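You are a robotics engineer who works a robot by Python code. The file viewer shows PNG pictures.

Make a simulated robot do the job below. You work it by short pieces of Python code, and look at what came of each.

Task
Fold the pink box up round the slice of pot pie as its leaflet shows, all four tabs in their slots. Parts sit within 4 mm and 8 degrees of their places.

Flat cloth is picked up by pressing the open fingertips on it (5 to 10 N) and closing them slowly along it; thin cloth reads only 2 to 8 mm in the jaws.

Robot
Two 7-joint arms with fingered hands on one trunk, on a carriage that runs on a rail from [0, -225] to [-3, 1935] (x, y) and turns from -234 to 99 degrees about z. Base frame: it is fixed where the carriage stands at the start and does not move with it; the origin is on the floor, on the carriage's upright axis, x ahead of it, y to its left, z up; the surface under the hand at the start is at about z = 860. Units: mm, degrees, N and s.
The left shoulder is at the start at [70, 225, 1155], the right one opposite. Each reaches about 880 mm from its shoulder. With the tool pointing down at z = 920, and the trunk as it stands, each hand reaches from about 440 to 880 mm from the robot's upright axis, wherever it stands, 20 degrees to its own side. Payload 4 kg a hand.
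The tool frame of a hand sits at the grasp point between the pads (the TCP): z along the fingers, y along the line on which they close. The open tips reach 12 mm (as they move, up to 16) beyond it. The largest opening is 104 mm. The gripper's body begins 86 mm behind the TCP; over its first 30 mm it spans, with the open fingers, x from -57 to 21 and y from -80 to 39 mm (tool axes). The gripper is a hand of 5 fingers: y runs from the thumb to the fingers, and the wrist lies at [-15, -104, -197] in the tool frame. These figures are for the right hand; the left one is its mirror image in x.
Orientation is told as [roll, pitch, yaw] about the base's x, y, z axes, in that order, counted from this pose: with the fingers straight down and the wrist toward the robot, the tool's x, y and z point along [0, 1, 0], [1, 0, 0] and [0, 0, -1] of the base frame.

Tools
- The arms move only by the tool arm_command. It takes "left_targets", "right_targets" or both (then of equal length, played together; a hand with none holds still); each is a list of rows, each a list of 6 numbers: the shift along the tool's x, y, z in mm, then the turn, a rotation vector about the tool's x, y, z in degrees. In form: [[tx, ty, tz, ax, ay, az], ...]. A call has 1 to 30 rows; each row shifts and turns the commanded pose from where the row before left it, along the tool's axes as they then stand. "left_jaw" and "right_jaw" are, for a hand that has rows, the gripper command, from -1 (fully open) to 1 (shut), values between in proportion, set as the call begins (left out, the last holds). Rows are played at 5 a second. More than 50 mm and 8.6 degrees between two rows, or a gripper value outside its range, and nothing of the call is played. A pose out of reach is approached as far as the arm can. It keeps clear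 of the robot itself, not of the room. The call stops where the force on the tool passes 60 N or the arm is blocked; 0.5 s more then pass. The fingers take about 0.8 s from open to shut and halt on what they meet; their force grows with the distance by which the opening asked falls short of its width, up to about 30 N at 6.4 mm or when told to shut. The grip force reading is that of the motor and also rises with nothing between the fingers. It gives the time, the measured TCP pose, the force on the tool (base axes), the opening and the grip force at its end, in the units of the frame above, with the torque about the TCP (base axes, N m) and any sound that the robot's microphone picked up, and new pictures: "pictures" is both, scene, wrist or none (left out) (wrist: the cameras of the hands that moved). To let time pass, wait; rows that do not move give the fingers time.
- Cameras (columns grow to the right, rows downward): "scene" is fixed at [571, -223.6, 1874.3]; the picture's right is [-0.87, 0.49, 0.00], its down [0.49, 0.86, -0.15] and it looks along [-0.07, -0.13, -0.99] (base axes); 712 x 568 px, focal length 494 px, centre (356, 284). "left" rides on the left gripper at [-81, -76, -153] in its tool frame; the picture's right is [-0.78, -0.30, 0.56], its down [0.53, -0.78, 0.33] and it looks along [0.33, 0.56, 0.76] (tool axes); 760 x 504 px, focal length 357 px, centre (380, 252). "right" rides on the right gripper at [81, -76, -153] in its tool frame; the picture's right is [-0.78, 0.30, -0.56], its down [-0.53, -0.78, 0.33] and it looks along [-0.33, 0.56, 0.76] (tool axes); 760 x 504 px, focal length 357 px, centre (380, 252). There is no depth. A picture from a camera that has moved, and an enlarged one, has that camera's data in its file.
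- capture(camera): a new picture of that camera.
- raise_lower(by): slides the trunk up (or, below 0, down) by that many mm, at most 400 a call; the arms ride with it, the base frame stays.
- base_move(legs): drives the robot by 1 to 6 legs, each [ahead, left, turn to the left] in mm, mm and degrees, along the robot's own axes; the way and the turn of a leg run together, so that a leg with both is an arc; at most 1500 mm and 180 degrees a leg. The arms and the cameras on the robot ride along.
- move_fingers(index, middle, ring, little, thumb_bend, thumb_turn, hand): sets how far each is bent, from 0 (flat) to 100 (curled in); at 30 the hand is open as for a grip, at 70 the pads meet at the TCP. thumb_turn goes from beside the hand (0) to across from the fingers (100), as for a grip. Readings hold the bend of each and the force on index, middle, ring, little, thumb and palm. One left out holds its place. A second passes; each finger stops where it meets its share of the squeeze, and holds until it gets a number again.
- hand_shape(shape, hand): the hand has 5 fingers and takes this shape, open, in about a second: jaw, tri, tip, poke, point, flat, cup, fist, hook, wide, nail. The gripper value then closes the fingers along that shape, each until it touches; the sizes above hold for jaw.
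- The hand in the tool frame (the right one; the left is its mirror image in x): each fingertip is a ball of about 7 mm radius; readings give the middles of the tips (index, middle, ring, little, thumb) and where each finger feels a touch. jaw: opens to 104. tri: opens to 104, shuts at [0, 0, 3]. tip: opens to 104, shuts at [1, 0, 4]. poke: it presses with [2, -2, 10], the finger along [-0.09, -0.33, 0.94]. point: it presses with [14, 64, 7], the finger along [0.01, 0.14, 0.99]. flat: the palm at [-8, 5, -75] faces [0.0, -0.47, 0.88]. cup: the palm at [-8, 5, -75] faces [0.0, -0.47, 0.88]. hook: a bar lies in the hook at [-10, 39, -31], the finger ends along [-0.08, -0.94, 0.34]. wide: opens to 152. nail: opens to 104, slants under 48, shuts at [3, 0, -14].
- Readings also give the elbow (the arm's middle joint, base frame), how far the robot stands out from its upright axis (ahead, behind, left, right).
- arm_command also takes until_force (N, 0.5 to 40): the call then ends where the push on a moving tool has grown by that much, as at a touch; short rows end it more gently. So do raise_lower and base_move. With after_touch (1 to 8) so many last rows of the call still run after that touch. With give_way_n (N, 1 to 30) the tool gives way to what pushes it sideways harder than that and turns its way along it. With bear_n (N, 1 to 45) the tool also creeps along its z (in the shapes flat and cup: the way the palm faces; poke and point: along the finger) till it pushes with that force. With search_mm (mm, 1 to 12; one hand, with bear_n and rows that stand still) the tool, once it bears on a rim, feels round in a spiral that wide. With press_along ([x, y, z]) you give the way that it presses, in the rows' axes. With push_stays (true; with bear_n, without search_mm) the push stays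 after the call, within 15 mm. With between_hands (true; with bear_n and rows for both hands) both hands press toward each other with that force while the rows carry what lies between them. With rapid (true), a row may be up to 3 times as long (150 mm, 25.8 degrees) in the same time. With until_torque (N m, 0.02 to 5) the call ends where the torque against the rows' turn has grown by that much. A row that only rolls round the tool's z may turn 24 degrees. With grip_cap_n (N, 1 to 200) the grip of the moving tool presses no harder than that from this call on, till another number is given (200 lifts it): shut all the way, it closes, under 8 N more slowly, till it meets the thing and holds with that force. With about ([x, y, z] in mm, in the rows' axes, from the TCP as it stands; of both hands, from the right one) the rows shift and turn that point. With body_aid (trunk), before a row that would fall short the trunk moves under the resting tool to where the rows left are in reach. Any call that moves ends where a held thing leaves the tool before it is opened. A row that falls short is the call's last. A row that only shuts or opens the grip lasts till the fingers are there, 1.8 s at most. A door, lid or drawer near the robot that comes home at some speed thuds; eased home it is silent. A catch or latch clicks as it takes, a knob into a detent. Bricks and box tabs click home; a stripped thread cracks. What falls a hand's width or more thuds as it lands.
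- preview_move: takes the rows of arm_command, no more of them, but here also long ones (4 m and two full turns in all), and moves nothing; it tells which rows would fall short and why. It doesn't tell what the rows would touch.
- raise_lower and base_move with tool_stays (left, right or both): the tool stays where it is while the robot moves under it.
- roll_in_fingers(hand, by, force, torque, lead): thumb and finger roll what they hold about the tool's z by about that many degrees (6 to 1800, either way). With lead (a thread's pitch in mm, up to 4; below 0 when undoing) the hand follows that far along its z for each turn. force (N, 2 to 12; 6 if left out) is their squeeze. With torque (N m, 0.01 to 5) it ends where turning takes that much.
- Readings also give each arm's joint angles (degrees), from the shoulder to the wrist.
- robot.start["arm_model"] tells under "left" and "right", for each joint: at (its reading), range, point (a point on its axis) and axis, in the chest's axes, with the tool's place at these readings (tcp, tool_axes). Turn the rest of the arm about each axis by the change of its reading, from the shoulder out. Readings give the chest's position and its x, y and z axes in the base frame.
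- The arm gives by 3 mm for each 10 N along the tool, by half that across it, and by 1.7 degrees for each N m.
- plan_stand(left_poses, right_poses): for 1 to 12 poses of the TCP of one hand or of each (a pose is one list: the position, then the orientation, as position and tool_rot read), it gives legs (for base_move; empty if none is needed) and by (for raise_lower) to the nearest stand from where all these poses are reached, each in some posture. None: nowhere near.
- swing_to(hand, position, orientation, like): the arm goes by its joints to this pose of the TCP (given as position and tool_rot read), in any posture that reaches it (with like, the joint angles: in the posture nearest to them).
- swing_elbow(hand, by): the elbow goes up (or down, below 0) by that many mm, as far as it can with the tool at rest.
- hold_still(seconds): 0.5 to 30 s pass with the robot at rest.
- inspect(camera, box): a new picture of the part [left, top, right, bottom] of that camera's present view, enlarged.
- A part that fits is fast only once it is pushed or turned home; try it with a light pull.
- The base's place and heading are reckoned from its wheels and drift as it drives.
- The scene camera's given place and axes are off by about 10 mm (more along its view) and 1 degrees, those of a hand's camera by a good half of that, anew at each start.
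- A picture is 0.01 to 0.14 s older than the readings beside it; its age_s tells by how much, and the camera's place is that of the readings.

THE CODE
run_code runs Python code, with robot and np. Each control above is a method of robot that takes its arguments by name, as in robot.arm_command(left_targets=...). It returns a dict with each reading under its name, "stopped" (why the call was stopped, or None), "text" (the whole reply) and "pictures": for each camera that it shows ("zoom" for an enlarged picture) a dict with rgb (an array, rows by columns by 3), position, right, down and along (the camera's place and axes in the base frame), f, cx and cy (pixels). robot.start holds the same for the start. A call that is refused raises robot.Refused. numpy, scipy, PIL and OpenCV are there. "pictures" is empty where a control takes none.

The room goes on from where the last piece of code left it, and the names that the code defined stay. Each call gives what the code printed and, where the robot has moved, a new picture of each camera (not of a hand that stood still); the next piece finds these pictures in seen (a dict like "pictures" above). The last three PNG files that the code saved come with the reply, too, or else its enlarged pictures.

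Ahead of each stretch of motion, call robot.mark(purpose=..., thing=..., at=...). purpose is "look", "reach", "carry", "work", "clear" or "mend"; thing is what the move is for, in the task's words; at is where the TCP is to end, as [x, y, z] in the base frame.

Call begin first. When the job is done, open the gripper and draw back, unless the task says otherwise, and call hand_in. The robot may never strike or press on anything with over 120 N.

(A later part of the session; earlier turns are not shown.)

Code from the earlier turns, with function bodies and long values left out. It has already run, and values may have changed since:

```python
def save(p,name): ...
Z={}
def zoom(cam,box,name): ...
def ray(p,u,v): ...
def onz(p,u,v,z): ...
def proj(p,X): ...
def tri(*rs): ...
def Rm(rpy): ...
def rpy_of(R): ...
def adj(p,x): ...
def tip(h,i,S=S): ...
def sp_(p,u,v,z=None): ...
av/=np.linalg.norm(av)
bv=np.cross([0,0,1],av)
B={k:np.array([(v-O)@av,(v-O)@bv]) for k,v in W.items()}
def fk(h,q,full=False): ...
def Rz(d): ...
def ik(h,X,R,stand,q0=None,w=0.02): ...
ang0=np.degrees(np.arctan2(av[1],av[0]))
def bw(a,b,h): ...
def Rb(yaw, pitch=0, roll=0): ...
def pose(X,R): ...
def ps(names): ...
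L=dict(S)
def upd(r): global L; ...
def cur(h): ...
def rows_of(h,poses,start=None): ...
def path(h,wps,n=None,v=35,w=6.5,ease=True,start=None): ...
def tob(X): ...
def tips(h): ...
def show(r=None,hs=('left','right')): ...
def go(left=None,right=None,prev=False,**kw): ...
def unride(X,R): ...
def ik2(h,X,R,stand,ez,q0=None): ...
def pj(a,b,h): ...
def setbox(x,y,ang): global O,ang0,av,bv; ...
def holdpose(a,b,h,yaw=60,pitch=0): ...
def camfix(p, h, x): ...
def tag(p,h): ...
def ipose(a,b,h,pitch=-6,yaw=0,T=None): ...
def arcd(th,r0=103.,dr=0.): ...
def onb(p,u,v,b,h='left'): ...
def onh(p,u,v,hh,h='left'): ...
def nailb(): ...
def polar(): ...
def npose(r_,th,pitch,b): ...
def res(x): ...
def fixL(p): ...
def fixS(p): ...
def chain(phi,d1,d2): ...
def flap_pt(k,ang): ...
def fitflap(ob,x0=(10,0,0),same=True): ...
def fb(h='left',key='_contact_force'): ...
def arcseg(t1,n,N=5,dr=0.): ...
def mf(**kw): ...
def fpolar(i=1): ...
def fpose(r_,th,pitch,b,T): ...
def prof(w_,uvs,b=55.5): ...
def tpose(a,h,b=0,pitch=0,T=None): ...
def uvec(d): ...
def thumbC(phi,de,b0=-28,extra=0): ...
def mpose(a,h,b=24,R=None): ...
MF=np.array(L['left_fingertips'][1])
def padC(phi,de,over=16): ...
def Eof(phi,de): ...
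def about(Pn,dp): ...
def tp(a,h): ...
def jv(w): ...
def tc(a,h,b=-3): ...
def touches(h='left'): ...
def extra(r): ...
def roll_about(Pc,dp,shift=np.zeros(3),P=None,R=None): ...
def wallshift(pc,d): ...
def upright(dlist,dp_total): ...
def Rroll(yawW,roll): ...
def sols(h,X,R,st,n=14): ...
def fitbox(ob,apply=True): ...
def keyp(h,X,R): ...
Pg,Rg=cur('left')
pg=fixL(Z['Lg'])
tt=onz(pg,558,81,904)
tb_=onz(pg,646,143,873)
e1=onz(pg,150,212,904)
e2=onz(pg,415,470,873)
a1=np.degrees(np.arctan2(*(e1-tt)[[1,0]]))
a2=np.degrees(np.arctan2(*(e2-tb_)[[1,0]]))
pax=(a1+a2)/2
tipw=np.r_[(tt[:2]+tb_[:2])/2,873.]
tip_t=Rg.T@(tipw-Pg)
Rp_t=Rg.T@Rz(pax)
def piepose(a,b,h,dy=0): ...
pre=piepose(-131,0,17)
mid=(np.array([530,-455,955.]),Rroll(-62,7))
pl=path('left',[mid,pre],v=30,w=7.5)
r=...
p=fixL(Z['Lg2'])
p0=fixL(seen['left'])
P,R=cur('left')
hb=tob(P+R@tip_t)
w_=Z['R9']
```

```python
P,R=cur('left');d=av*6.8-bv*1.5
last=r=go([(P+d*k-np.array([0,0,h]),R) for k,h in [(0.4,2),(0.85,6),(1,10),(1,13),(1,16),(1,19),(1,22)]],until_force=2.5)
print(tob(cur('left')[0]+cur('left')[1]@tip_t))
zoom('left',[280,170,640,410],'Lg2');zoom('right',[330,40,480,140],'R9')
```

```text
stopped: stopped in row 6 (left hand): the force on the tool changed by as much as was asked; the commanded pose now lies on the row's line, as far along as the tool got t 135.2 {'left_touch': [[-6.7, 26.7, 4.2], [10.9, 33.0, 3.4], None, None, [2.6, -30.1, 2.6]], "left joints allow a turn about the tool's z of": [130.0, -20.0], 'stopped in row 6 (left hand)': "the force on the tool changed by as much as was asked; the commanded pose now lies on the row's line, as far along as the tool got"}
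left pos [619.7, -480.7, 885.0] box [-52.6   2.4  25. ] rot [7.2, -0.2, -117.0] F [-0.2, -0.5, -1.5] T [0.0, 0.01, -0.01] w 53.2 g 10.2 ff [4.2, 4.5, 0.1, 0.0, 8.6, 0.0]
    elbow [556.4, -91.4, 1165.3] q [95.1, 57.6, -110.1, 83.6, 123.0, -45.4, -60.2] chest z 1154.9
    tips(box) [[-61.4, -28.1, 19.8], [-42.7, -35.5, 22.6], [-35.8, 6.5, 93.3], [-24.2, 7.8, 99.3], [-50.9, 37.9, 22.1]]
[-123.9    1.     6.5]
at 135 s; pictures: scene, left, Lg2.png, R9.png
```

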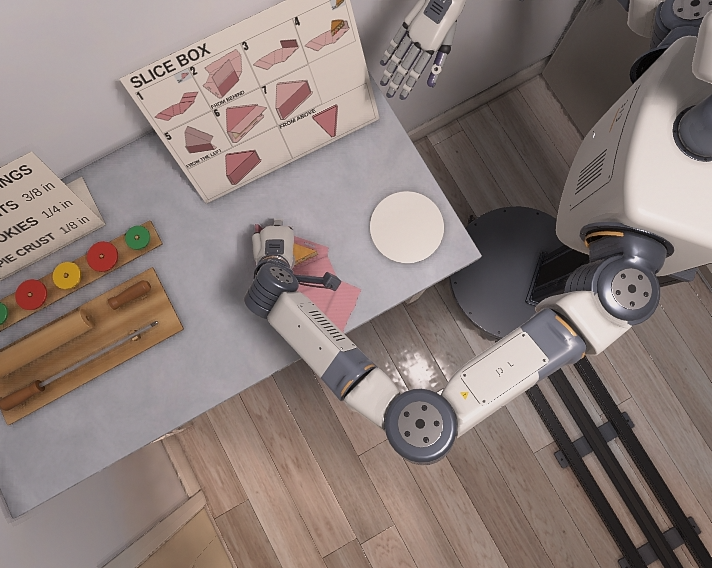

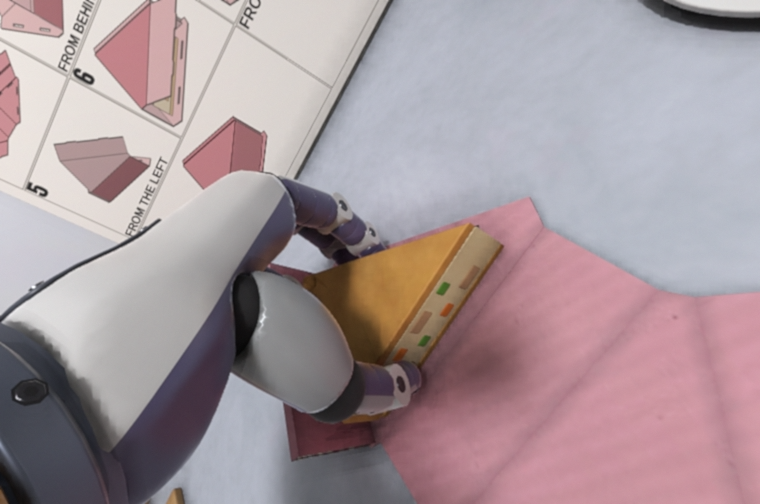

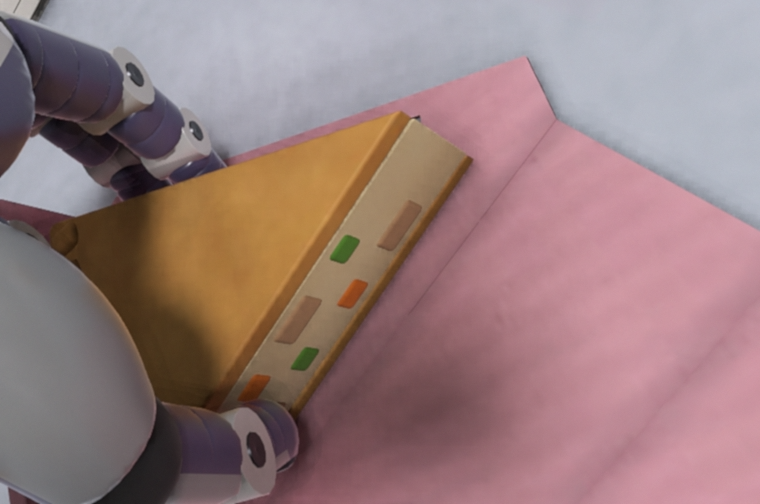

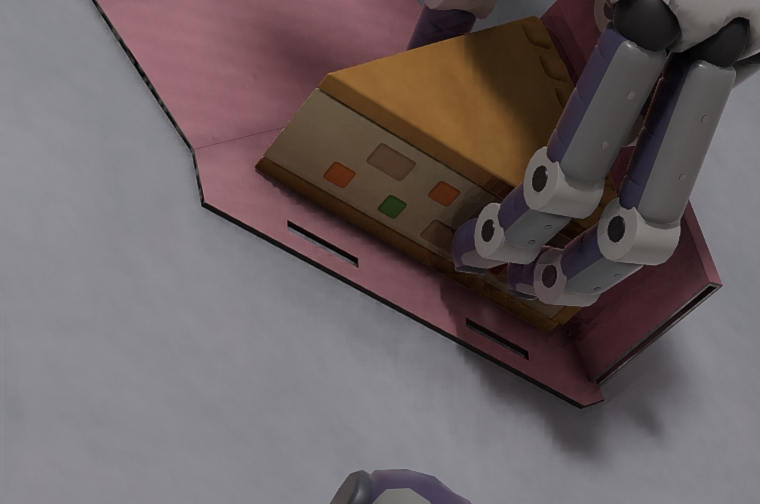

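```python
p=fixL(Z['Lg2']);w_=Z['R9']
print('L',[tob(onz(p,*uv,861.5)) for uv in [(527,56),(556,119),(473,158),(300,415)]])
print('R',[tob(onz(w_,*uv,861.5)) for uv in [(202,203),(193,149),(585,404),(256,169),(551,331)]])
P,R=cur('left')
last=r=go([(P-np.array([0,0,h]),R) for h in [1,2,2.8,2.8,2.8]]);print(r.get('left_mean force'))
zoom('left',[280,170,640,410],'Lg2');zoom('right',[330,40,480,140],'R9')
```

```text
L [array([-141. ,  -13.1,    1.5]), array([-137.7,    4.1,    1.5]), array([-118.2,    0.3,    1.5]), array([-48.5,  30.9,   1.5])]
R [array([-144.6,  -12.1,    1.5]), array([-141.1,    5.9,    1.5]), array([-12.5, -63.3,   1.5]), array([-119.7,    3.4,    1.5]), array([-15.8, -37.4,   1.5])]
stopped: None t 136.5 {'left_mean force': [1.0, 0.97, 2.88], 'left_touch': [[-7.2, 25.3, 4.3], [10.3, 32.7, 4.0], None, None, [3.1, -29.7, 3.2]], 'right_mean force': [0.12, -0.07, -0.2], "left joints allow a turn about the tool's z of": [130.0, -20.0]}
left pos [620.3, -480.7, 883.5] box [-52.    2.6  23.5] rot [7.3, -0.3, -116.9] F [1.4, 1.3, 2.2] T [0.01, 0.01, 0.01] w 53.3 g 9.7 ff [4.2, 4.0, 0.0, 0.0, 8.7, 0.0]
    elbow [556.4, -91.4, 1165.3] q [94.9, 57.6, -110.0, 83.6, 122.8, -45.2, -60.1] chest z 1154.9
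    tips(box) [[-60.8, -27.4, 19.0], [-43.0, -35.4, 20.1], [-35.4, 6.9, 91.8], [-23.8, 8.3, 97.9], [-50.4, 38.2, 20.6]]
[1.0, 0.97, 2.88]
at 137 s; pictures: scene, Lg2.png, R9.png
```

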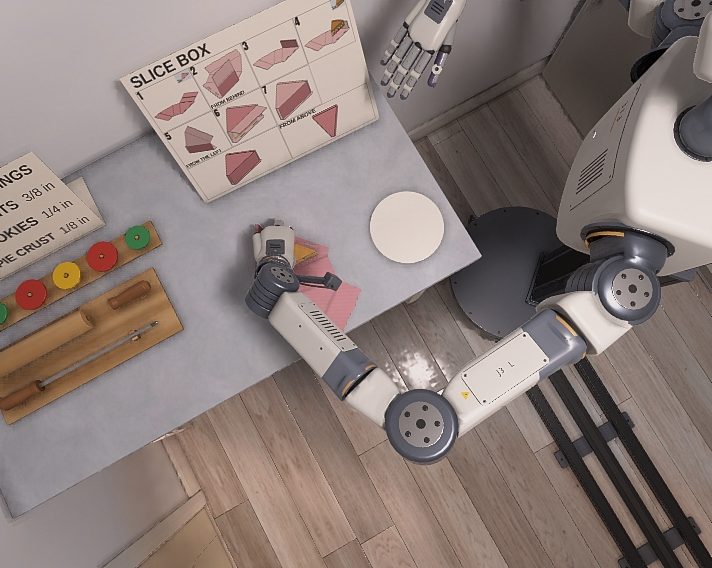

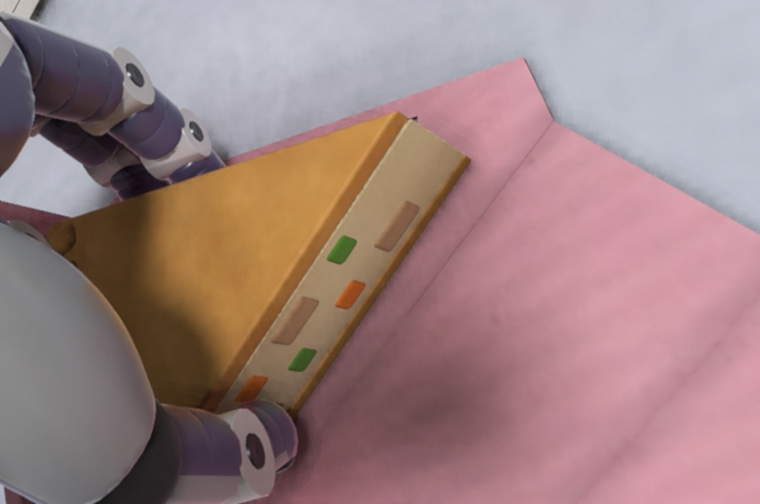

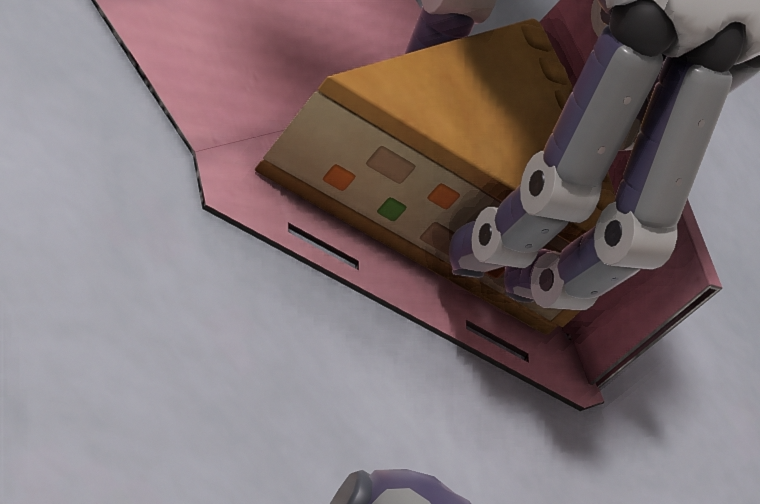

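```python
P,R=cur('left');d=-av*3.8-bv*1.2
last=r=go([(P+d*k+np.array([0,0,h]),R) for k,h in [(0,3),(0.3,5),(1,5),(1,2.5),(1,0.6),(1,0.6),(1,0.6)]]);print(r.get('left_mean force'))
zoom('left',[280,170,640,410],'Lg2');zoom('right',[330,40,480,140],'R9')
```

```text
stopped: None t 138.4 {'left_mean force': [0.47, 1.28, 2.92], 'left_touch': [[-6.8, 25.5, 3.3], [10.5, 33.8, 3.6], None, None, [2.4, -29.5, 2.5]], 'right_mean force': [0.09, 0.28, -0.25], "left joints allow a turn about the tool's z of": [130.0, -20.0]}
left pos [614.9, -479.7, 884.3] box [-57.3   1.1  24.3] rot [7.3, -0.3, -116.9] F [0.4, 2.1, 3.6] T [-0.01, -0.04, 0.07] w 53.0 g 9.6 ff [4.2, 3.8, 0.0, 0.1, 9.6, 0.0]
    elbow [554.2, -85.7, 1166.4] q [94.9, 57.9, -109.9, 84.8, 122.0, -44.7, -58.9] chest z 1154.9
    tips(box) [[-66.1, -29.0, 19.8], [-48.3, -37.0, 20.9], [-40.7, 5.4, 92.6], [-29.1, 6.7, 98.7], [-56.0, 34.7, 21.3]]
[0.47, 1.28, 2.92]
at 138 s; pictures: scene, left, Lg2.png, R9.png
```

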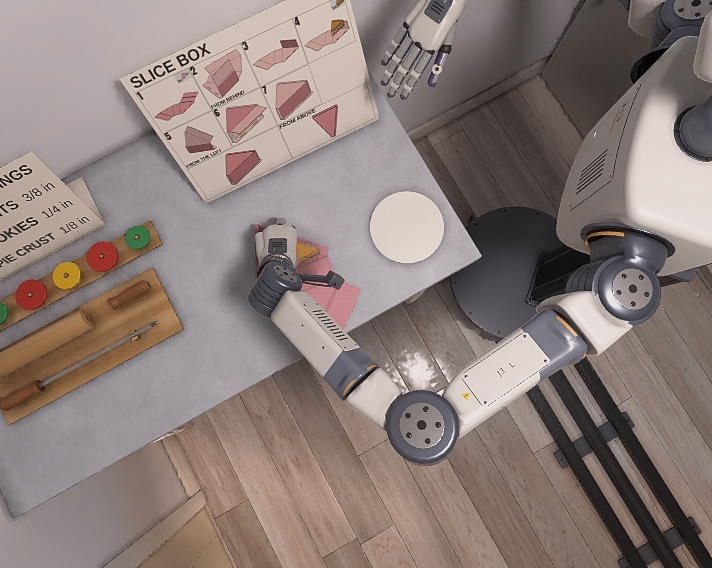

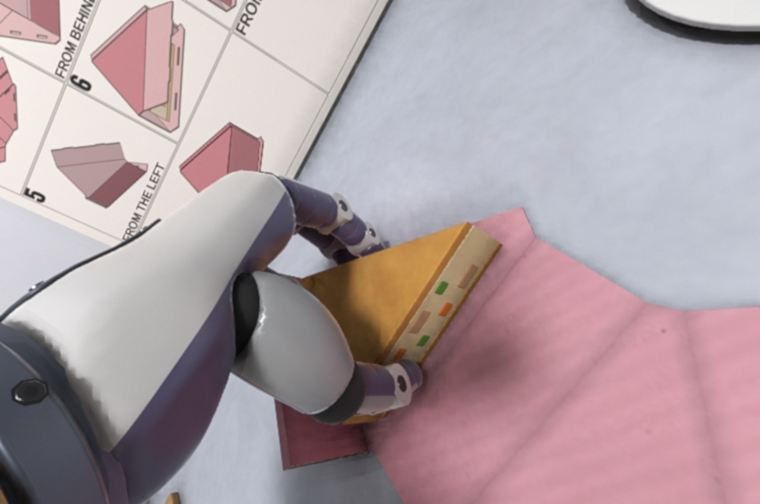

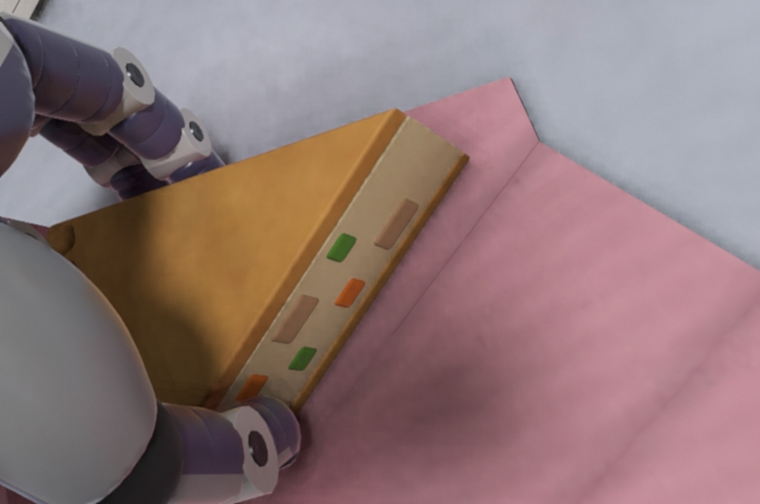

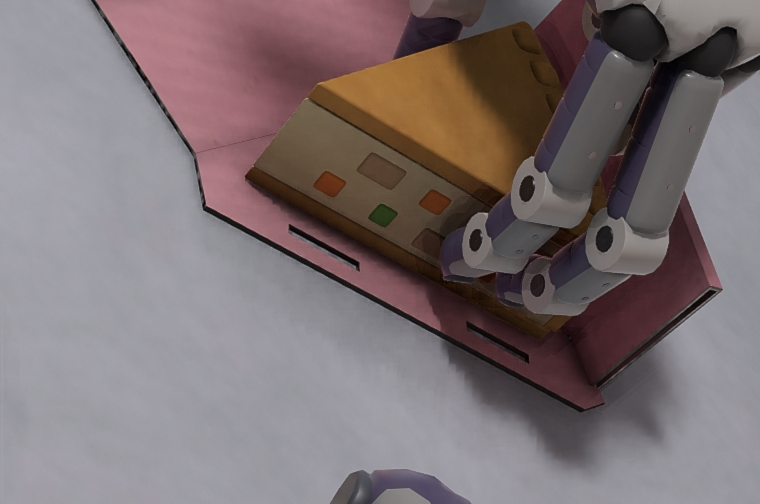

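```python
p=fixL(Z['Lg2']);w_=Z['R9']
print('L',[tob(onz(p,*uv,861.5)) for uv in [(511,77),(539,141),(469,157),(300,412)]])
print('R',[tob(onz(w_,*uv,861.5)) for uv in [(204,206),(194,152),(585,407),(246,177),(542,340)]])
P,R=cur('left')
robot.mark(purpose='clear',thing='slice of pot pie',at=[float(v) for v in P+[0,0,60]])
last=r=go([(P+[0,0,0.8],R)]*2,left_jaw=jv(84),grip_cap_n=200);print(r['left_fingertips'])
if r['left_grip_width']>74:
    last=r=go(path('left',[(P+[0,0,45],R),(P+[0,25,80],R)],n=4))
zoom('left',[300,200,660,440],'Lg2');zoom('right',[330,40,480,140],'R9')
```

```text
L [array([-141.4,  -12.2,    1.5]), array([-138.2,    5. ,    1.5]), array([-123.7,   -1.6,    1.5]), array([-55.3,  29.1,   1.5])]
R [array([-144.6,  -10.3,    1.5]), array([-141.5,    7.7,    1.5]), array([-13.1, -61.2,   1.5]), array([-125. ,    2.6,    1.5]), array([-21.9, -38.1,   1.5])]
stopped: None t 141.2 {"left joints allow a turn about the tool's z of": [130.0, -20.0]}
left pos [614.9, -482.9, 882.7] box [-55.9  -1.7  22.7] rot [7.2, -0.2, -117.0] F [-0.5, -0.1, -1.0] T [0.03, 0.03, 0.0] w 83.2 g 0.1 ff [0.1, 0.0, 0.1, 0.0, 0.1, 0.0]
    elbow [555.8, -86.6, 1165.6] q [94.8, 57.8, -109.8, 84.6, 122.0, -44.9, -59.1] chest z 1154.9
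    tips(box) [[-64.9, -50.8, 18.0], [-47.0, -50.6, 20.1], [-37.4, 4.8, 81.7], [-28.2, 6.5, 90.2], [-54.2, 48.4, 19.8]]
[[-9.2, 49.1, 3.7], [8.8, 48.8, 3.9], [25.7, -6.5, -56.2], [35.8, -8.2, -63.5], [0.9, -50.2, 2.9]]
stopped: None t 142.6 {"left joints allow a turn about the tool's z of": [130.0, -200.0]}
left pos [615.9, -450.6, 963.8] box [-69.4  27.6 103.8] rot [7.2, -0.2, -117.0] F [-0.1, -0.2, 0.1] T [0.0, 0.01, 0.0] w 83.2 g 0.2 ff [0.1, 0.0, 0.1, 0.0, 0.0, 0.1]
    elbow [546.3, -51.4, 1186.9] q [105.6, 63.7, -109.6, 89.9, 121.7, -54.2, -54.7] chest z 1150.8
    tips(box) [[-78.5, -21.5, 99.1], [-60.6, -21.3, 101.2], [-51.3, 34.4, 161.4], [-40.7, 36.0, 170.1], [-67.8, 77.8, 100.9]]
at 143 s; pictures: scene, left, Lg2.png, R9.png
```

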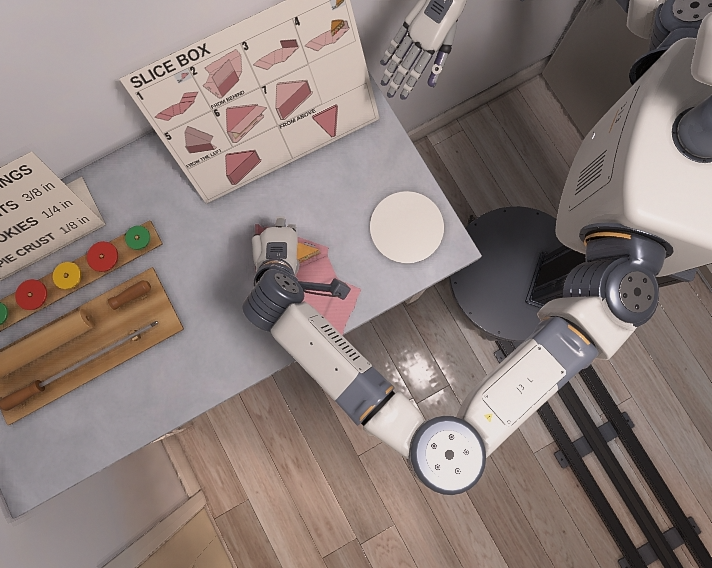

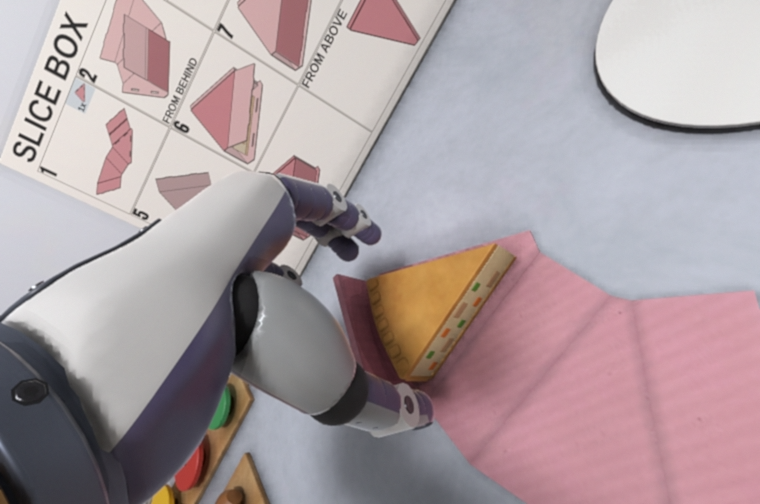

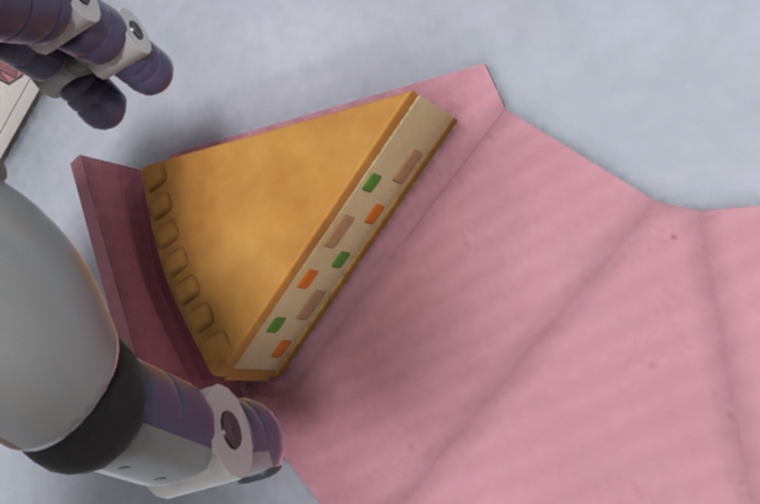

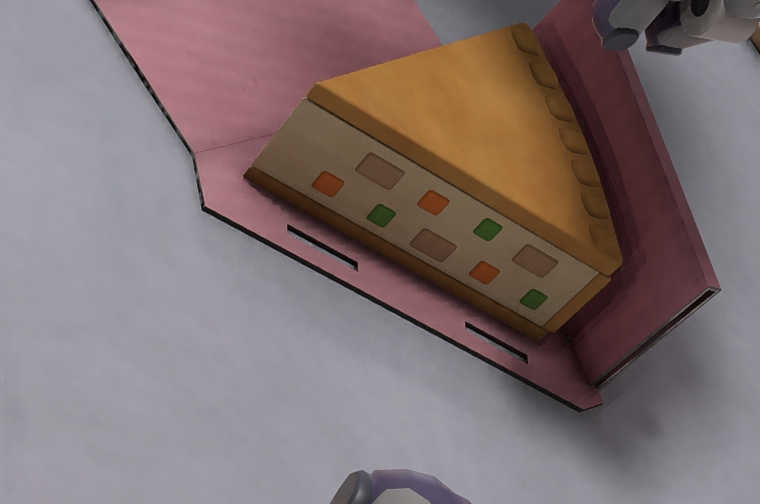

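```python
p=fixL(Z['Lg2']);w_=Z['R9']
print('L',[tob(onz(p,*uv,861.5)) for uv in [(486,64),(507,110),(456,121),(273,380)]],'top',[tob(onz(p,*uv,893)) for uv in [(413,91),(143,167),(222,376)]])
print('R',[tob(onz(w_,*uv,861.5)) for uv in [(203,206),(193,152),(584,407),(244,178),(541,341)]])
dv=np.array([*(B['tipL']-B['sideB'])]);dv/=np.linalg.norm(dv);nv=np.array([dv[1],-dv[0]]);print(dv,nv)
def uvw(u,v,h): q=B['sideB']+u*nv+v*dv;return bw(q[0],q[1],h)
def touv(X): q=tob(X);d=q[:2]-B['sideB'];return np.array([d@nv,d@dv,q[2]])
print({k:touv(bw(*B[k],0))[:2] for k in ['lidB','lidF','cwF','cwB','cwEB','cwEF','t3a','t3b','t4a','t4b']})
mv=np.array([-nv[0],nv[1]])   # inward normal of the right side
print('slot mid',(B['s3a']+B['s4c'])/2,'edge dist',((B['s3a']+B['s4c'])/2-B['baseC'])@mv,'pie dist',(np.array([-124,-0.8])-B['baseC'])@mv,(np.array([-23,-41])-B['baseC'])@mv)
MT=np.array([-10.9,107.,-20.])
yawL=np.degrees(np.arctan2(-nv[1],-nv[0]));yawR=np.degrees(np.arctan2(mv[1],mv[0]));print(yawL,yawR)
hp=B['baseC']+np.array([-mv[1],mv[0]])*67+mv*6.0;print(hp)
RL=Rb(yawL+6,14)
def lp(X,R=None): R=RL if R is None else R; return np.array(X,float)-R@MF,R
pl=path('left',[lp([622,-235,925]),lp([622,-232,846])],n=14)
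pr=path('right',[holdpose(hp[0]-22,hp[1]-45,75,yawR-6),holdpose(hp[0]-1,hp[1]-2,22,yawR-3)],n=14)
r=go(pl,pr,prev=True);print(pl[-1][0],pr[-1][0])
```

```text
L [array([-141.7,  -12.4,    1.5]), array([-138.6,    5.2,    1.5]), array([-123.4,   -1.5,    1.5]), array([-19.4,  42.3,   1.5])] top [array([-123.2,   -3.4,   33. ]), array([-17.9, -45.7,  33. ]), array([-20.5,  41.6,  33. ])]
R [array([-144.5,  -11.2,    1.5]), array([-141.3,    6.8,    1.5]), array([-13.7, -62.6,   1.5]), array([-125.4,    1.2,    1.5]), array([-22.5, -39.8,   1.5])]
[-0.9 -0.4] [-0.4  0.9]
{'lidB': array([49.4, -0.4]), 'lidF': array([ 49.9, 140.3]), 'cwF': array([ 59. , 143.5]), 'cwB': array([154. ,  40.2]), 'cwEB': array([190.8,  73.8]), 'cwEF': array([ 95.7, 176.8]), 't3a': array([117.6, 156.1]), 't3b': array([129.9, 142.8]), 't4a': array([162.3, 107.3]), 't4b': array([174.8,  94.2])}
slot mid [-72.4 -33.2] edge dist 6.599316258344658 pie dist 18.040643370412734 17.315079860302024
-68.67889058208146 68.67889058208146
[-73.2 -33.5]
every row is in reach
left fingertips at the last pose, as now bent (base frame): [[600.0, -184.0, 810.0], [618.0, -183.0, 810.0], [633.0, -114.0, 853.0], [645.0, -112.0, 860.0], [608.0, -87.0, 787.0]]
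right fingertips at the last pose, as now bent (base frame): [[561.0, -493.0, 888.0], [583.0, -505.0, 882.0], [590.0, -527.0, 887.0], [584.0, -559.0, 896.0], [512.0, -497.0, 910.0]]
[ 610.2 -133.1  801.9] [ 493.5 -564.   862. ]
at 143 s; pictures: scene
```

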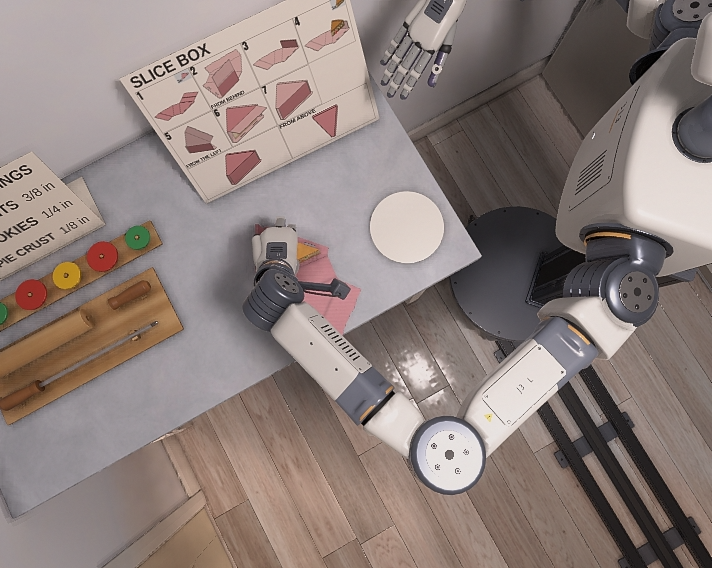

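```python
robot.mark(purpose='reach',thing='side wall and lid of the pink box',at=[float(v) for v in lp([622,-264,846])[0]])
r=upd(robot.hand_shape(shape='flat',hand='left'))
r=upd(robot.move_fingers(hand='left',index=58)); print(r['left_fingertips'],r['left_bend'])
pl=path('left',[lp([622,-240,935]),lp([622,-236,847])],n=14)
pr=path('right',[holdpose(hp[0]-22,hp[1]-45,75,yawR-6),holdpose(hp[0]-1,hp[1]-2,22,yawR-3)],n=14)
last=r=go(pl,pr); print(r['left_fingertips'],r['left_bend'],tips('left'),tips('right')[1],bw(*hp,0))
zoom('left',[250,20,560,230],'L9');zoom('scene',[250,200,370,296],'S7')
```

```text
[[-6.9, 42.7, 2.6], [10.8, 106.2, -18.7], [31.7, 97.6, -22.6], [54.6, 74.0, -36.0], [-41.2, 56.6, -47.8]] [43.0, 0.0, 1.0, 2.0, 34.0, 5.0]
stopped: None t 148.2 {"left joints allow a turn about the tool's z of": [130.0, -40.0], "right joints allow a turn about the tool's z of": [120.0, -30.0]}
left pos [608.7, -138.6, 801.6] box [-215.3  303.5  -58.4] rot [0.1, -14.0, -89.1] F [-0.9, -0.3, 0.7] T [0.0, 0.01, 0.0] w 55.9 g 0.0 ff [0.0, 0.0, 0.0, 0.0, 0.0, 0.0]
    elbow [369.4, 174.4, 1085.9] q [113.9, 116.9, -134.1, 97.9, 131.0, -48.2, -83.0] chest z 1154.1
    tips(box) [[-209.0, 278.8, -56.4], [-160.3, 221.0, -14.5], [-146.1, 238.9, -12.8], [-137.8, 272.6, -5.5], [-231.9, 246.0, 1.6]]
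right pos [495.2, -563.4, 861.9] box [-127.  -127.3    1.9] rot [0.0, 0.1, 39.1] F [0.0, 0.4, -0.3] T [0.01, -0.02, 0.01] w 0.0 g 0.0 ff [0.0, 0.0, 0.0, 0.0, 0.0, 0.0]
    elbow [105.8, -638.9, 1032.2] q [67.7, -1.5, -66.1, 57.0, 80.7, -67.2, -39.8] chest z 1154.1
    tips(box) [[-98.7, -34.6, 27.2], [-73.0, -35.5, 20.6], [-57.5, -50.4, 24.8], [-47.9, -83.8, 33.3], [-139.9, -60.0, 48.6]]
[[-5.8, 24.5, 4.0], [10.8, 106.2, -18.7], [31.7, 97.6, -22.6], [54.6, 74.0, -36.0], [-41.2, 56.6, -47.8]] [57.0, 0.0, 1.0, 2.0, 34.0, 5.0] [[ 603.3 -163.4  803.6]
 [ 621.  -236.9  845.5]
 [ 641.8 -227.3  847.2]
 [ 664.2 -200.8  854.5]
 [ 568.1 -182.6  861.6]] [ 584.5 -505.4  880.6] [ 585.1 -503.6  860. ]
at 148 s; pictures: scene, right, left, L9.png, S7.png
```

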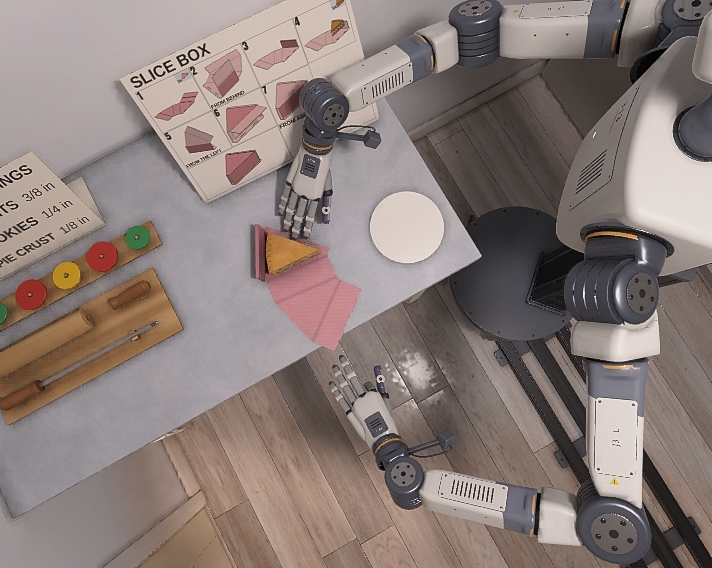

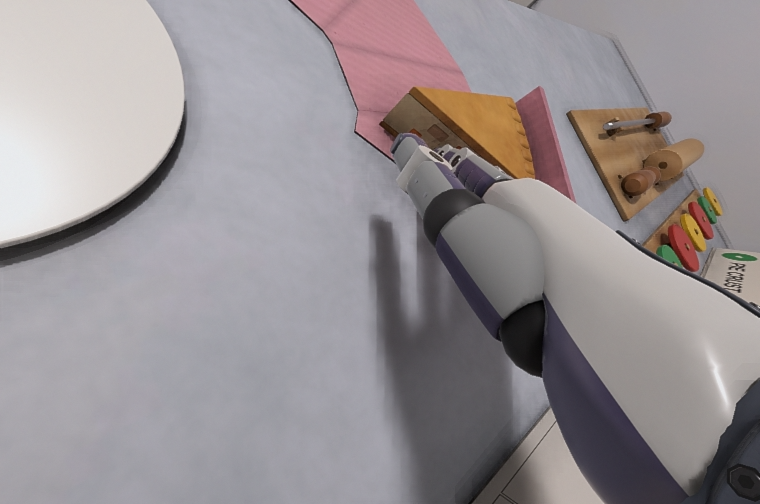

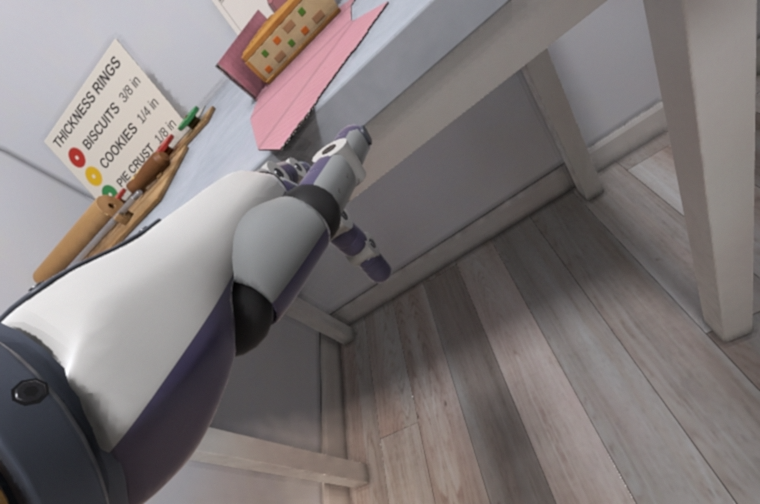

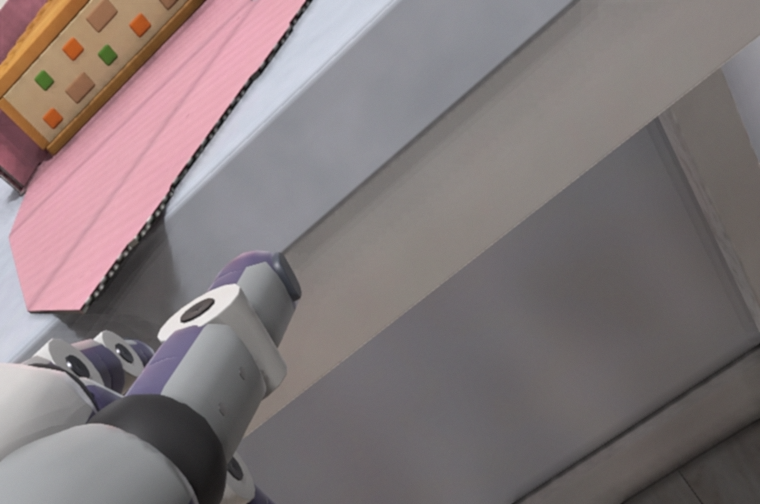

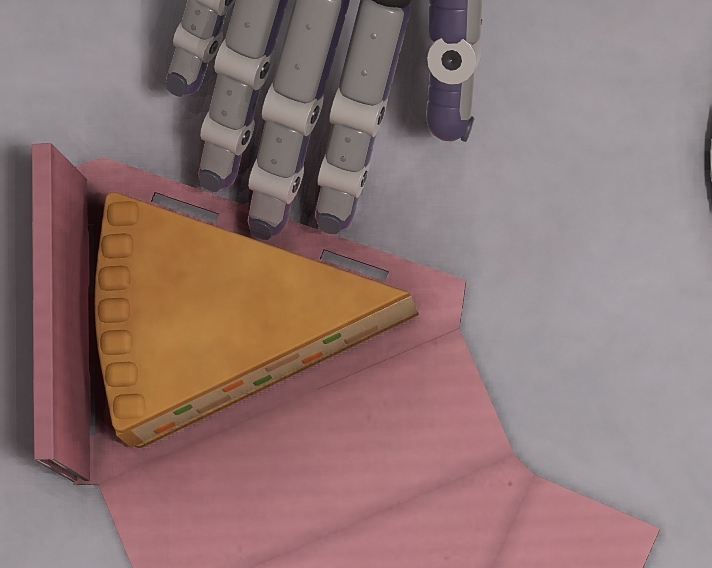

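```python
print({k:(v if k not in ('text','pictures') else '...') for k,v in L.items()})
from PIL import Image
for c in ['scene','left','right']:
    r_=robot.capture(camera=c)
    p=r_['pictures'][c]
    Image.fromarray(p['rgb']).save(f'cap_{c}.png')
    globals()['P_'+c]=p
```

```text
{'stopped': None, 'text': '...', 'time_s': 148.2, 'left_position': [608.7, -138.6, 801.6], 'left_tool_rot': [0.1, -14.0, -89.1], 'left_contact_force': [-0.9, -0.3, 0.7], 'left_ft_torque': [0.0, 0.01, 0.0], 'left_grip_width': 55.9, 'left_grip_force': 0.0, 'left_shape': 'fingers', 'left_bend': [57.0, 0.0, 1.0, 2.0, 34.0, 5.0], 'left_finger forces': [0.0, 0.0, 0.0, 0.0, 0.0, 0.0], 'left_fingertips': [[-5.8, 24.5, 4.0], [10.8, 106.2, -18.7], [31.7, 97.6, -22.6], [54.6, 74.0, -36.0], [-41.2, 56.6, -47.8]], 'left_joint angles': [113.9, 116.9, -134.1, 97.9, 131.0, -48.2, -83.0], 'left_elbow': [369.4, 174.4, 1085.9], 'right_position': [495.2, -563.4, 861.9], 'right_tool_rot': [0.0, 0.1, 39.1], 'right_contact_force': [0.0, 0.4, -0.3], 'right_ft_torque': [0.01, -0.02, 0.01], 'right_grip_width': 0.0, 'right_grip_force': 0.0, 'right_shape': 'flat', 'right_bend': [0.0, 0.0, 0.0, 4.0, 70.0, 0.0], 'right_finger forces': [0.0, 0.0, 0.0, 0.0, 0.0, 0.0], 'right_fingertips': [[12.5, 96.0, -25.5], [-11.3, 105.8, -18.9], [-31.6, 98.6, -23.1], [-54.1, 72.1, -31.5], [39.5, 55.9, -46.8]], 'right_joint angles': [67.7, -1.5, -66.1, 57.0, 80.7, -67.2, -39.8], 'right_elbow': [105.8, -638.9, 1032.2], 'trunk travel left (down, up)': [-650.0, 290.0], 'robot x, y, heading': [1.0, -213.7, -49.0], 'stands out': [651.0, 1879.0, 1642.0, 286.0], 'chest position': [-0.4, -216.3, 1154.1], 'chest axes': [[0.6532, -0.7571, 0.0], [0.7571, 0.6532, 0.0003], [-0.0002, -0.0002, 1.0]], 'pictures': '...', 'arm_model': {'left': {'at':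 [84.73, -4.93, -36.26, 74.22, 25.59, -115.17, 40.72], 'range': [[-66.0, 170.0], [-23.0, 147.0], [-147.0, 147.0], [2.0, 144.0], [-164.0, 164.0], [-115.0, 115.0], [-172.0, 172.0]], 'point': [[70.0, 155.0, 0.0], [70.0, 225.0, 0.0], [171.2, 216.2, -9.3], [407.7, 184.0, -15.0], [456.6, 125.1, 55.9], [520.3, -3.4, 219.6], [553.4, -3.4, 175.7]], 'axis': [[0.0, -1.0, 0.0], [0.0919, 0.0, 0.9958], [-0.9921, 0.0859, 0.0915], [-0.1233, -0.8034, -0.5826], [-0.2923, 0.5904, -0.7523], [-0.5208, -0.7581, -0.3926], [-0.6016, -0.0004, 0.7988]], 'slides': [False, False, False, False, False, False, False], 'tcp': [624.7, -18.3, 22.4], 'tool_axes': [[-0.0005, 1.0, 0.0001], [1.0, 0.0005, -0.0002], [-0.0002, 0.0001, -1.0]]}, 'right': {'at': [10.22, 83.22, 43.75, 122.08, 93.82, -107.43, 28.71], 'range': [[-66.0, 170.0], [-23.0, 147.0], [-147.0, 147.0], [2.0, 144.0], [-164.0, 164.0], [-115.0, 115.0], [-172.0, 172.0]], 'point': [[70.0, -155.0, 0.0], [70.0, -225.0, 0.0], [72.1, -326.3, -11.9], [88.9, -564.3, -23.5], [145.5, -535.0, 59.2], [251.6, -435.3, 220.9], [284.7, -435.3, 176.9]], 'axis': [[0.0, -1.0, 0.0], [-0.9841, 0.0, -0.1775], [0.021, -0.993, -0.1163], [-0.8078, -0.0853, 0.5832], [0.4879, 0.4582, 0.743], [0.3837, -0.8771, 0.2889], [0.6018, 0.0003, -0.7986]], 'slides': [False, False, False, False, False, False, False], 'tcp': [356.1, -420.3, 23.6], 'tool_axes': [[-0.0002, 1.0, 0.0002], [1.0, 0.0002, 0.0], [0.0, 0.0002, -1.0]]}}, "left joints allow a turn about the tool's z of": [130.0, -40.0], "right joints allow a turn about the tool's z of": [120.0, -30.0], 'cut short': 'leg 1', 'right_touch': [None, [-12.0, 105.2, -15.2], None, None, None], 'stopped in row 7 (right hand)': "the force on the tool changed by as much as was asked; the commanded pose now lies on the row's line, as far along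 as the tool got", 'left_mean force': [-0.14, -0.12, 0.01], 'right_mean force': [-0.09, 0.18, 0.07], 'right_still pressing with': 8, 'left_touch': [[-6.8, 25.5, 3.3], [10.5, 33.8, 3.6], None, None, [2.4, -29.5, 2.5]], 'stopped in row 8 (left hand)': "the force on the tool changed by as much as was asked; the commanded pose now lies on the row's line, as far along as the tool got", 'stopped in row 4 (left hand)': "the force on the tool changed by as much as was asked; the commanded pose now lies on the row's line, as far along as the tool got", 'stopped in row 5 (left hand)': "the force on the tool changed by as much as was asked; the commanded pose now lies on the row's line, as far along as the tool got", 'heard': 'click, click', 'stopped in row 7 (left hand)': "the force on the tool changed by as much as was asked; the commanded pose now lies on the row's line, as far along as the tool got", 'stopped in row 6 (left hand)': "the force on the tool changed by as much as was asked; the commanded pose now lies on the row's line, as far along as the tool got"}
at 148 s; pictures: cap_scene.png, cap_left.png, cap_right.png
```

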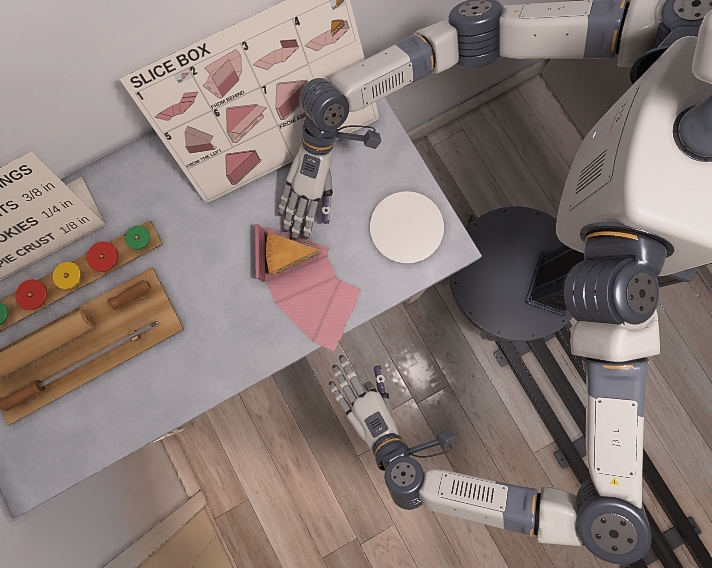

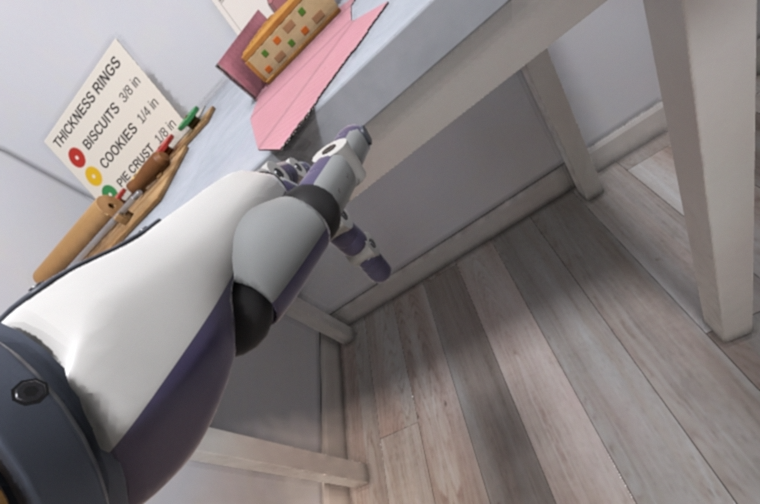

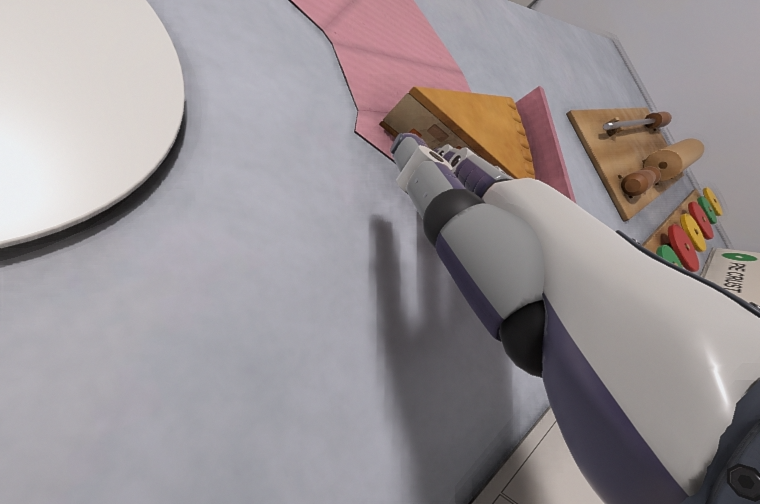

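```python
zoom('scene',[225,190,385,380],'blank')
zoom('scene',[140,40,330,200],'leaf')
zoom('left',[200,0,400,200],'lcorner')
print(B)
print(MF,MT,hp)
print(cur('left'),cur('right'))
```

```text
{'hingeR': array([ -0.4, -60.4]), 'hingeL': array([ 0. , 55.9]), 'flapR0': array([ -0.1, -55.2]), 'flapL0': array([ 0.1, 55.2]), 'c1R': array([ 49.2, -54.9]), 'c2R': array([ 56.2, -55.1]), 'c1L': array([49. , 55.5]), 'c2L': array([55.8, 55.4]), 'endR': array([103.4, -55.3]), 'endL': array([103.8,  55.3]), 'tab1a': array([105.8, -35. ]), 'tab1b': array([105.7, -16.4]), 'tab2a': array([105.9,  16.9]), 'tab2b': array([105.8,  35.6]), 'slot1a': array([ -4.5, -38.5]), 'slot1b': array([ -8.1, -38.3]), 'slot1c': array([ -7.9, -13.7]), 'slot2a': array([-4. , 13.7]), 'slot2c': array([-7.5, 38.5]), 'baseC': array([-13. , -63.5]), 'sideB': array([-8.7, 56.3]), 'tipR': array([-142.1,  -12.1]), 'tipL': array([-139.3,    5.3]), 's3a': array([-30.4, -49.8]), 's3b': array([-29.2, -46. ]), 's3c': array([-53.6, -40.5]), 's4a': array([-91.1, -25.8]), 's4b': array([-89.8, -22.5]), 's4c': array([-114.4,  -16.7]), 'lidB': array([-26.3, 102.5]), 'lidF': array([-157.5,   51.8]), 'cwF': array([-163.8,   59.1]), 'cwB': array([-102.1,  185.2]), 'cwEF': array([-208.1,   81.2]), 'cwEB': array([-146.8,  207.2]), 't3a': array([-196.8,  109.1]), 't3b': array([-189. ,  125.4]), 't4a': array([-167.7,  168.4]), 't4b': array([-159.9,  184.9])}
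[ 10.5 106.8 -18.8] [-10.9 107.  -20. ] [-73.2 -33.5]
(array([ 608.7, -138.6,  801.6]), array([[ 1. ,  0. ,  0. ],
       [ 0. , -1. , -0.2],
       [ 0. ,  0.2, -1. ]])) (array([ 495.2, -563.4,  861.9]), array([[-0.6,  0.8, -0. ],
       [ 0.8,  0.6, -0. ],
       [ 0. , -0. , -1. ]]))
at 148 s; pictures: blank.png, leaf.png, lcorner.png
```

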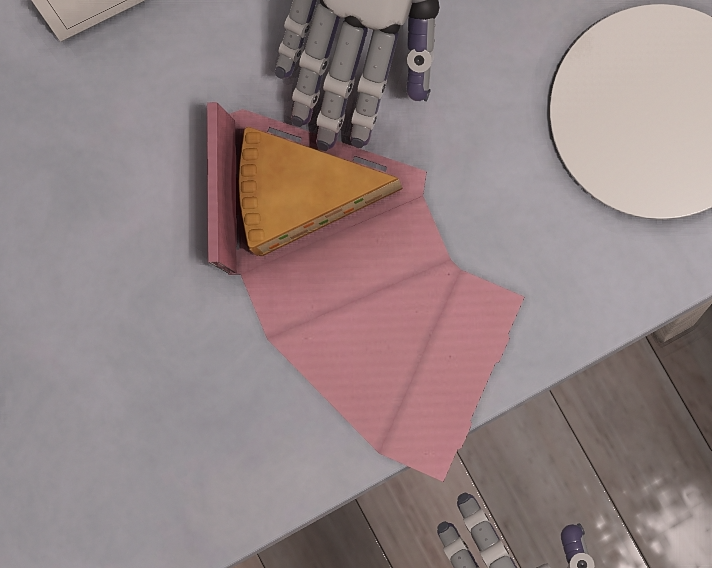

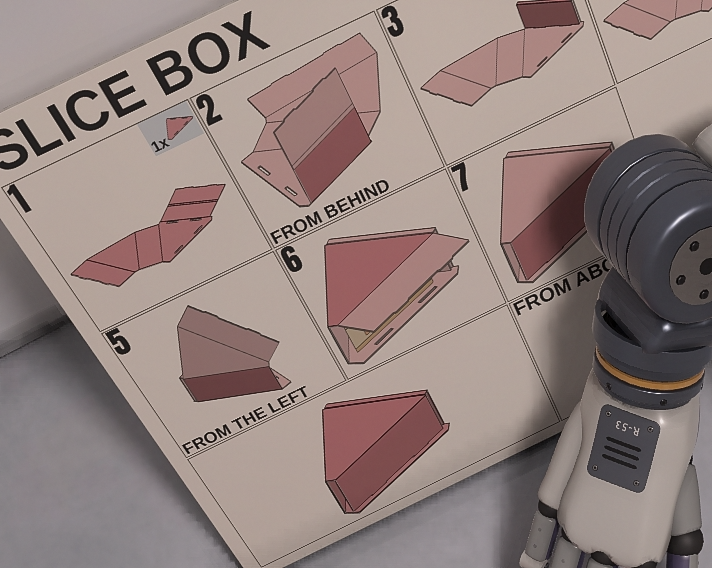

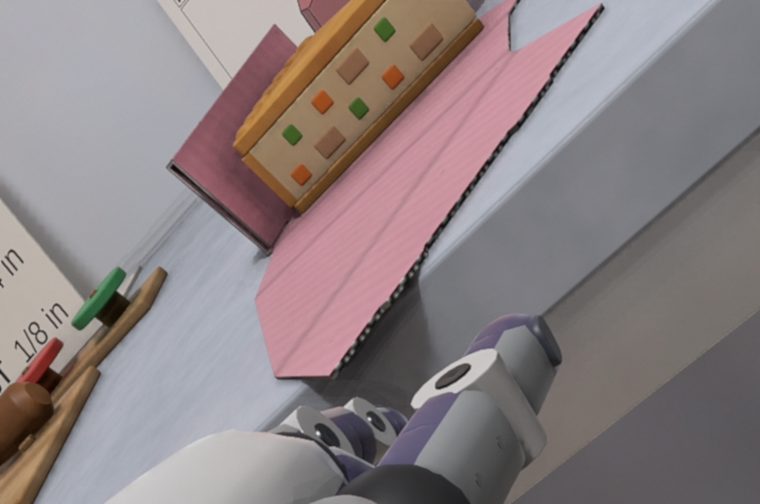

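```python
zoom('scene',[305,325,365,385],'corner')
p=fixS(Z['corner'])
print(tips('left'))
for X in tips('left'):
    print(np.round(proj(p,X),1))
print('corner',proj(p,bw(*B['cwEB'],1.5)), bw(*B['cwEB'],1.5))
print(touv(np.array([622,-264.5,846])),touv(np.array([627,-264.5,846])))
zoom('right',[340,60,600,230],'rfing')
```

```text
[[ 603.3 -163.4  803.6]
 [ 621.  -236.9  845.5]
 [ 641.8 -227.3  847.2]
 [ 664.2 -200.8  854.5]
 [ 568.1 -182.6  861.6]]
[653.6 550.7]
[422.6 305.8]
[361.1 390.7]
[327.7 550. ]
[753.6 406.8]
corner [354.9 245.2] [ 627.  -255.4  861.5]
[181.2  77.9 -14. ] [181.7  72.9 -14. ]
at 148 s; pictures: corner.png, rfing.png
```

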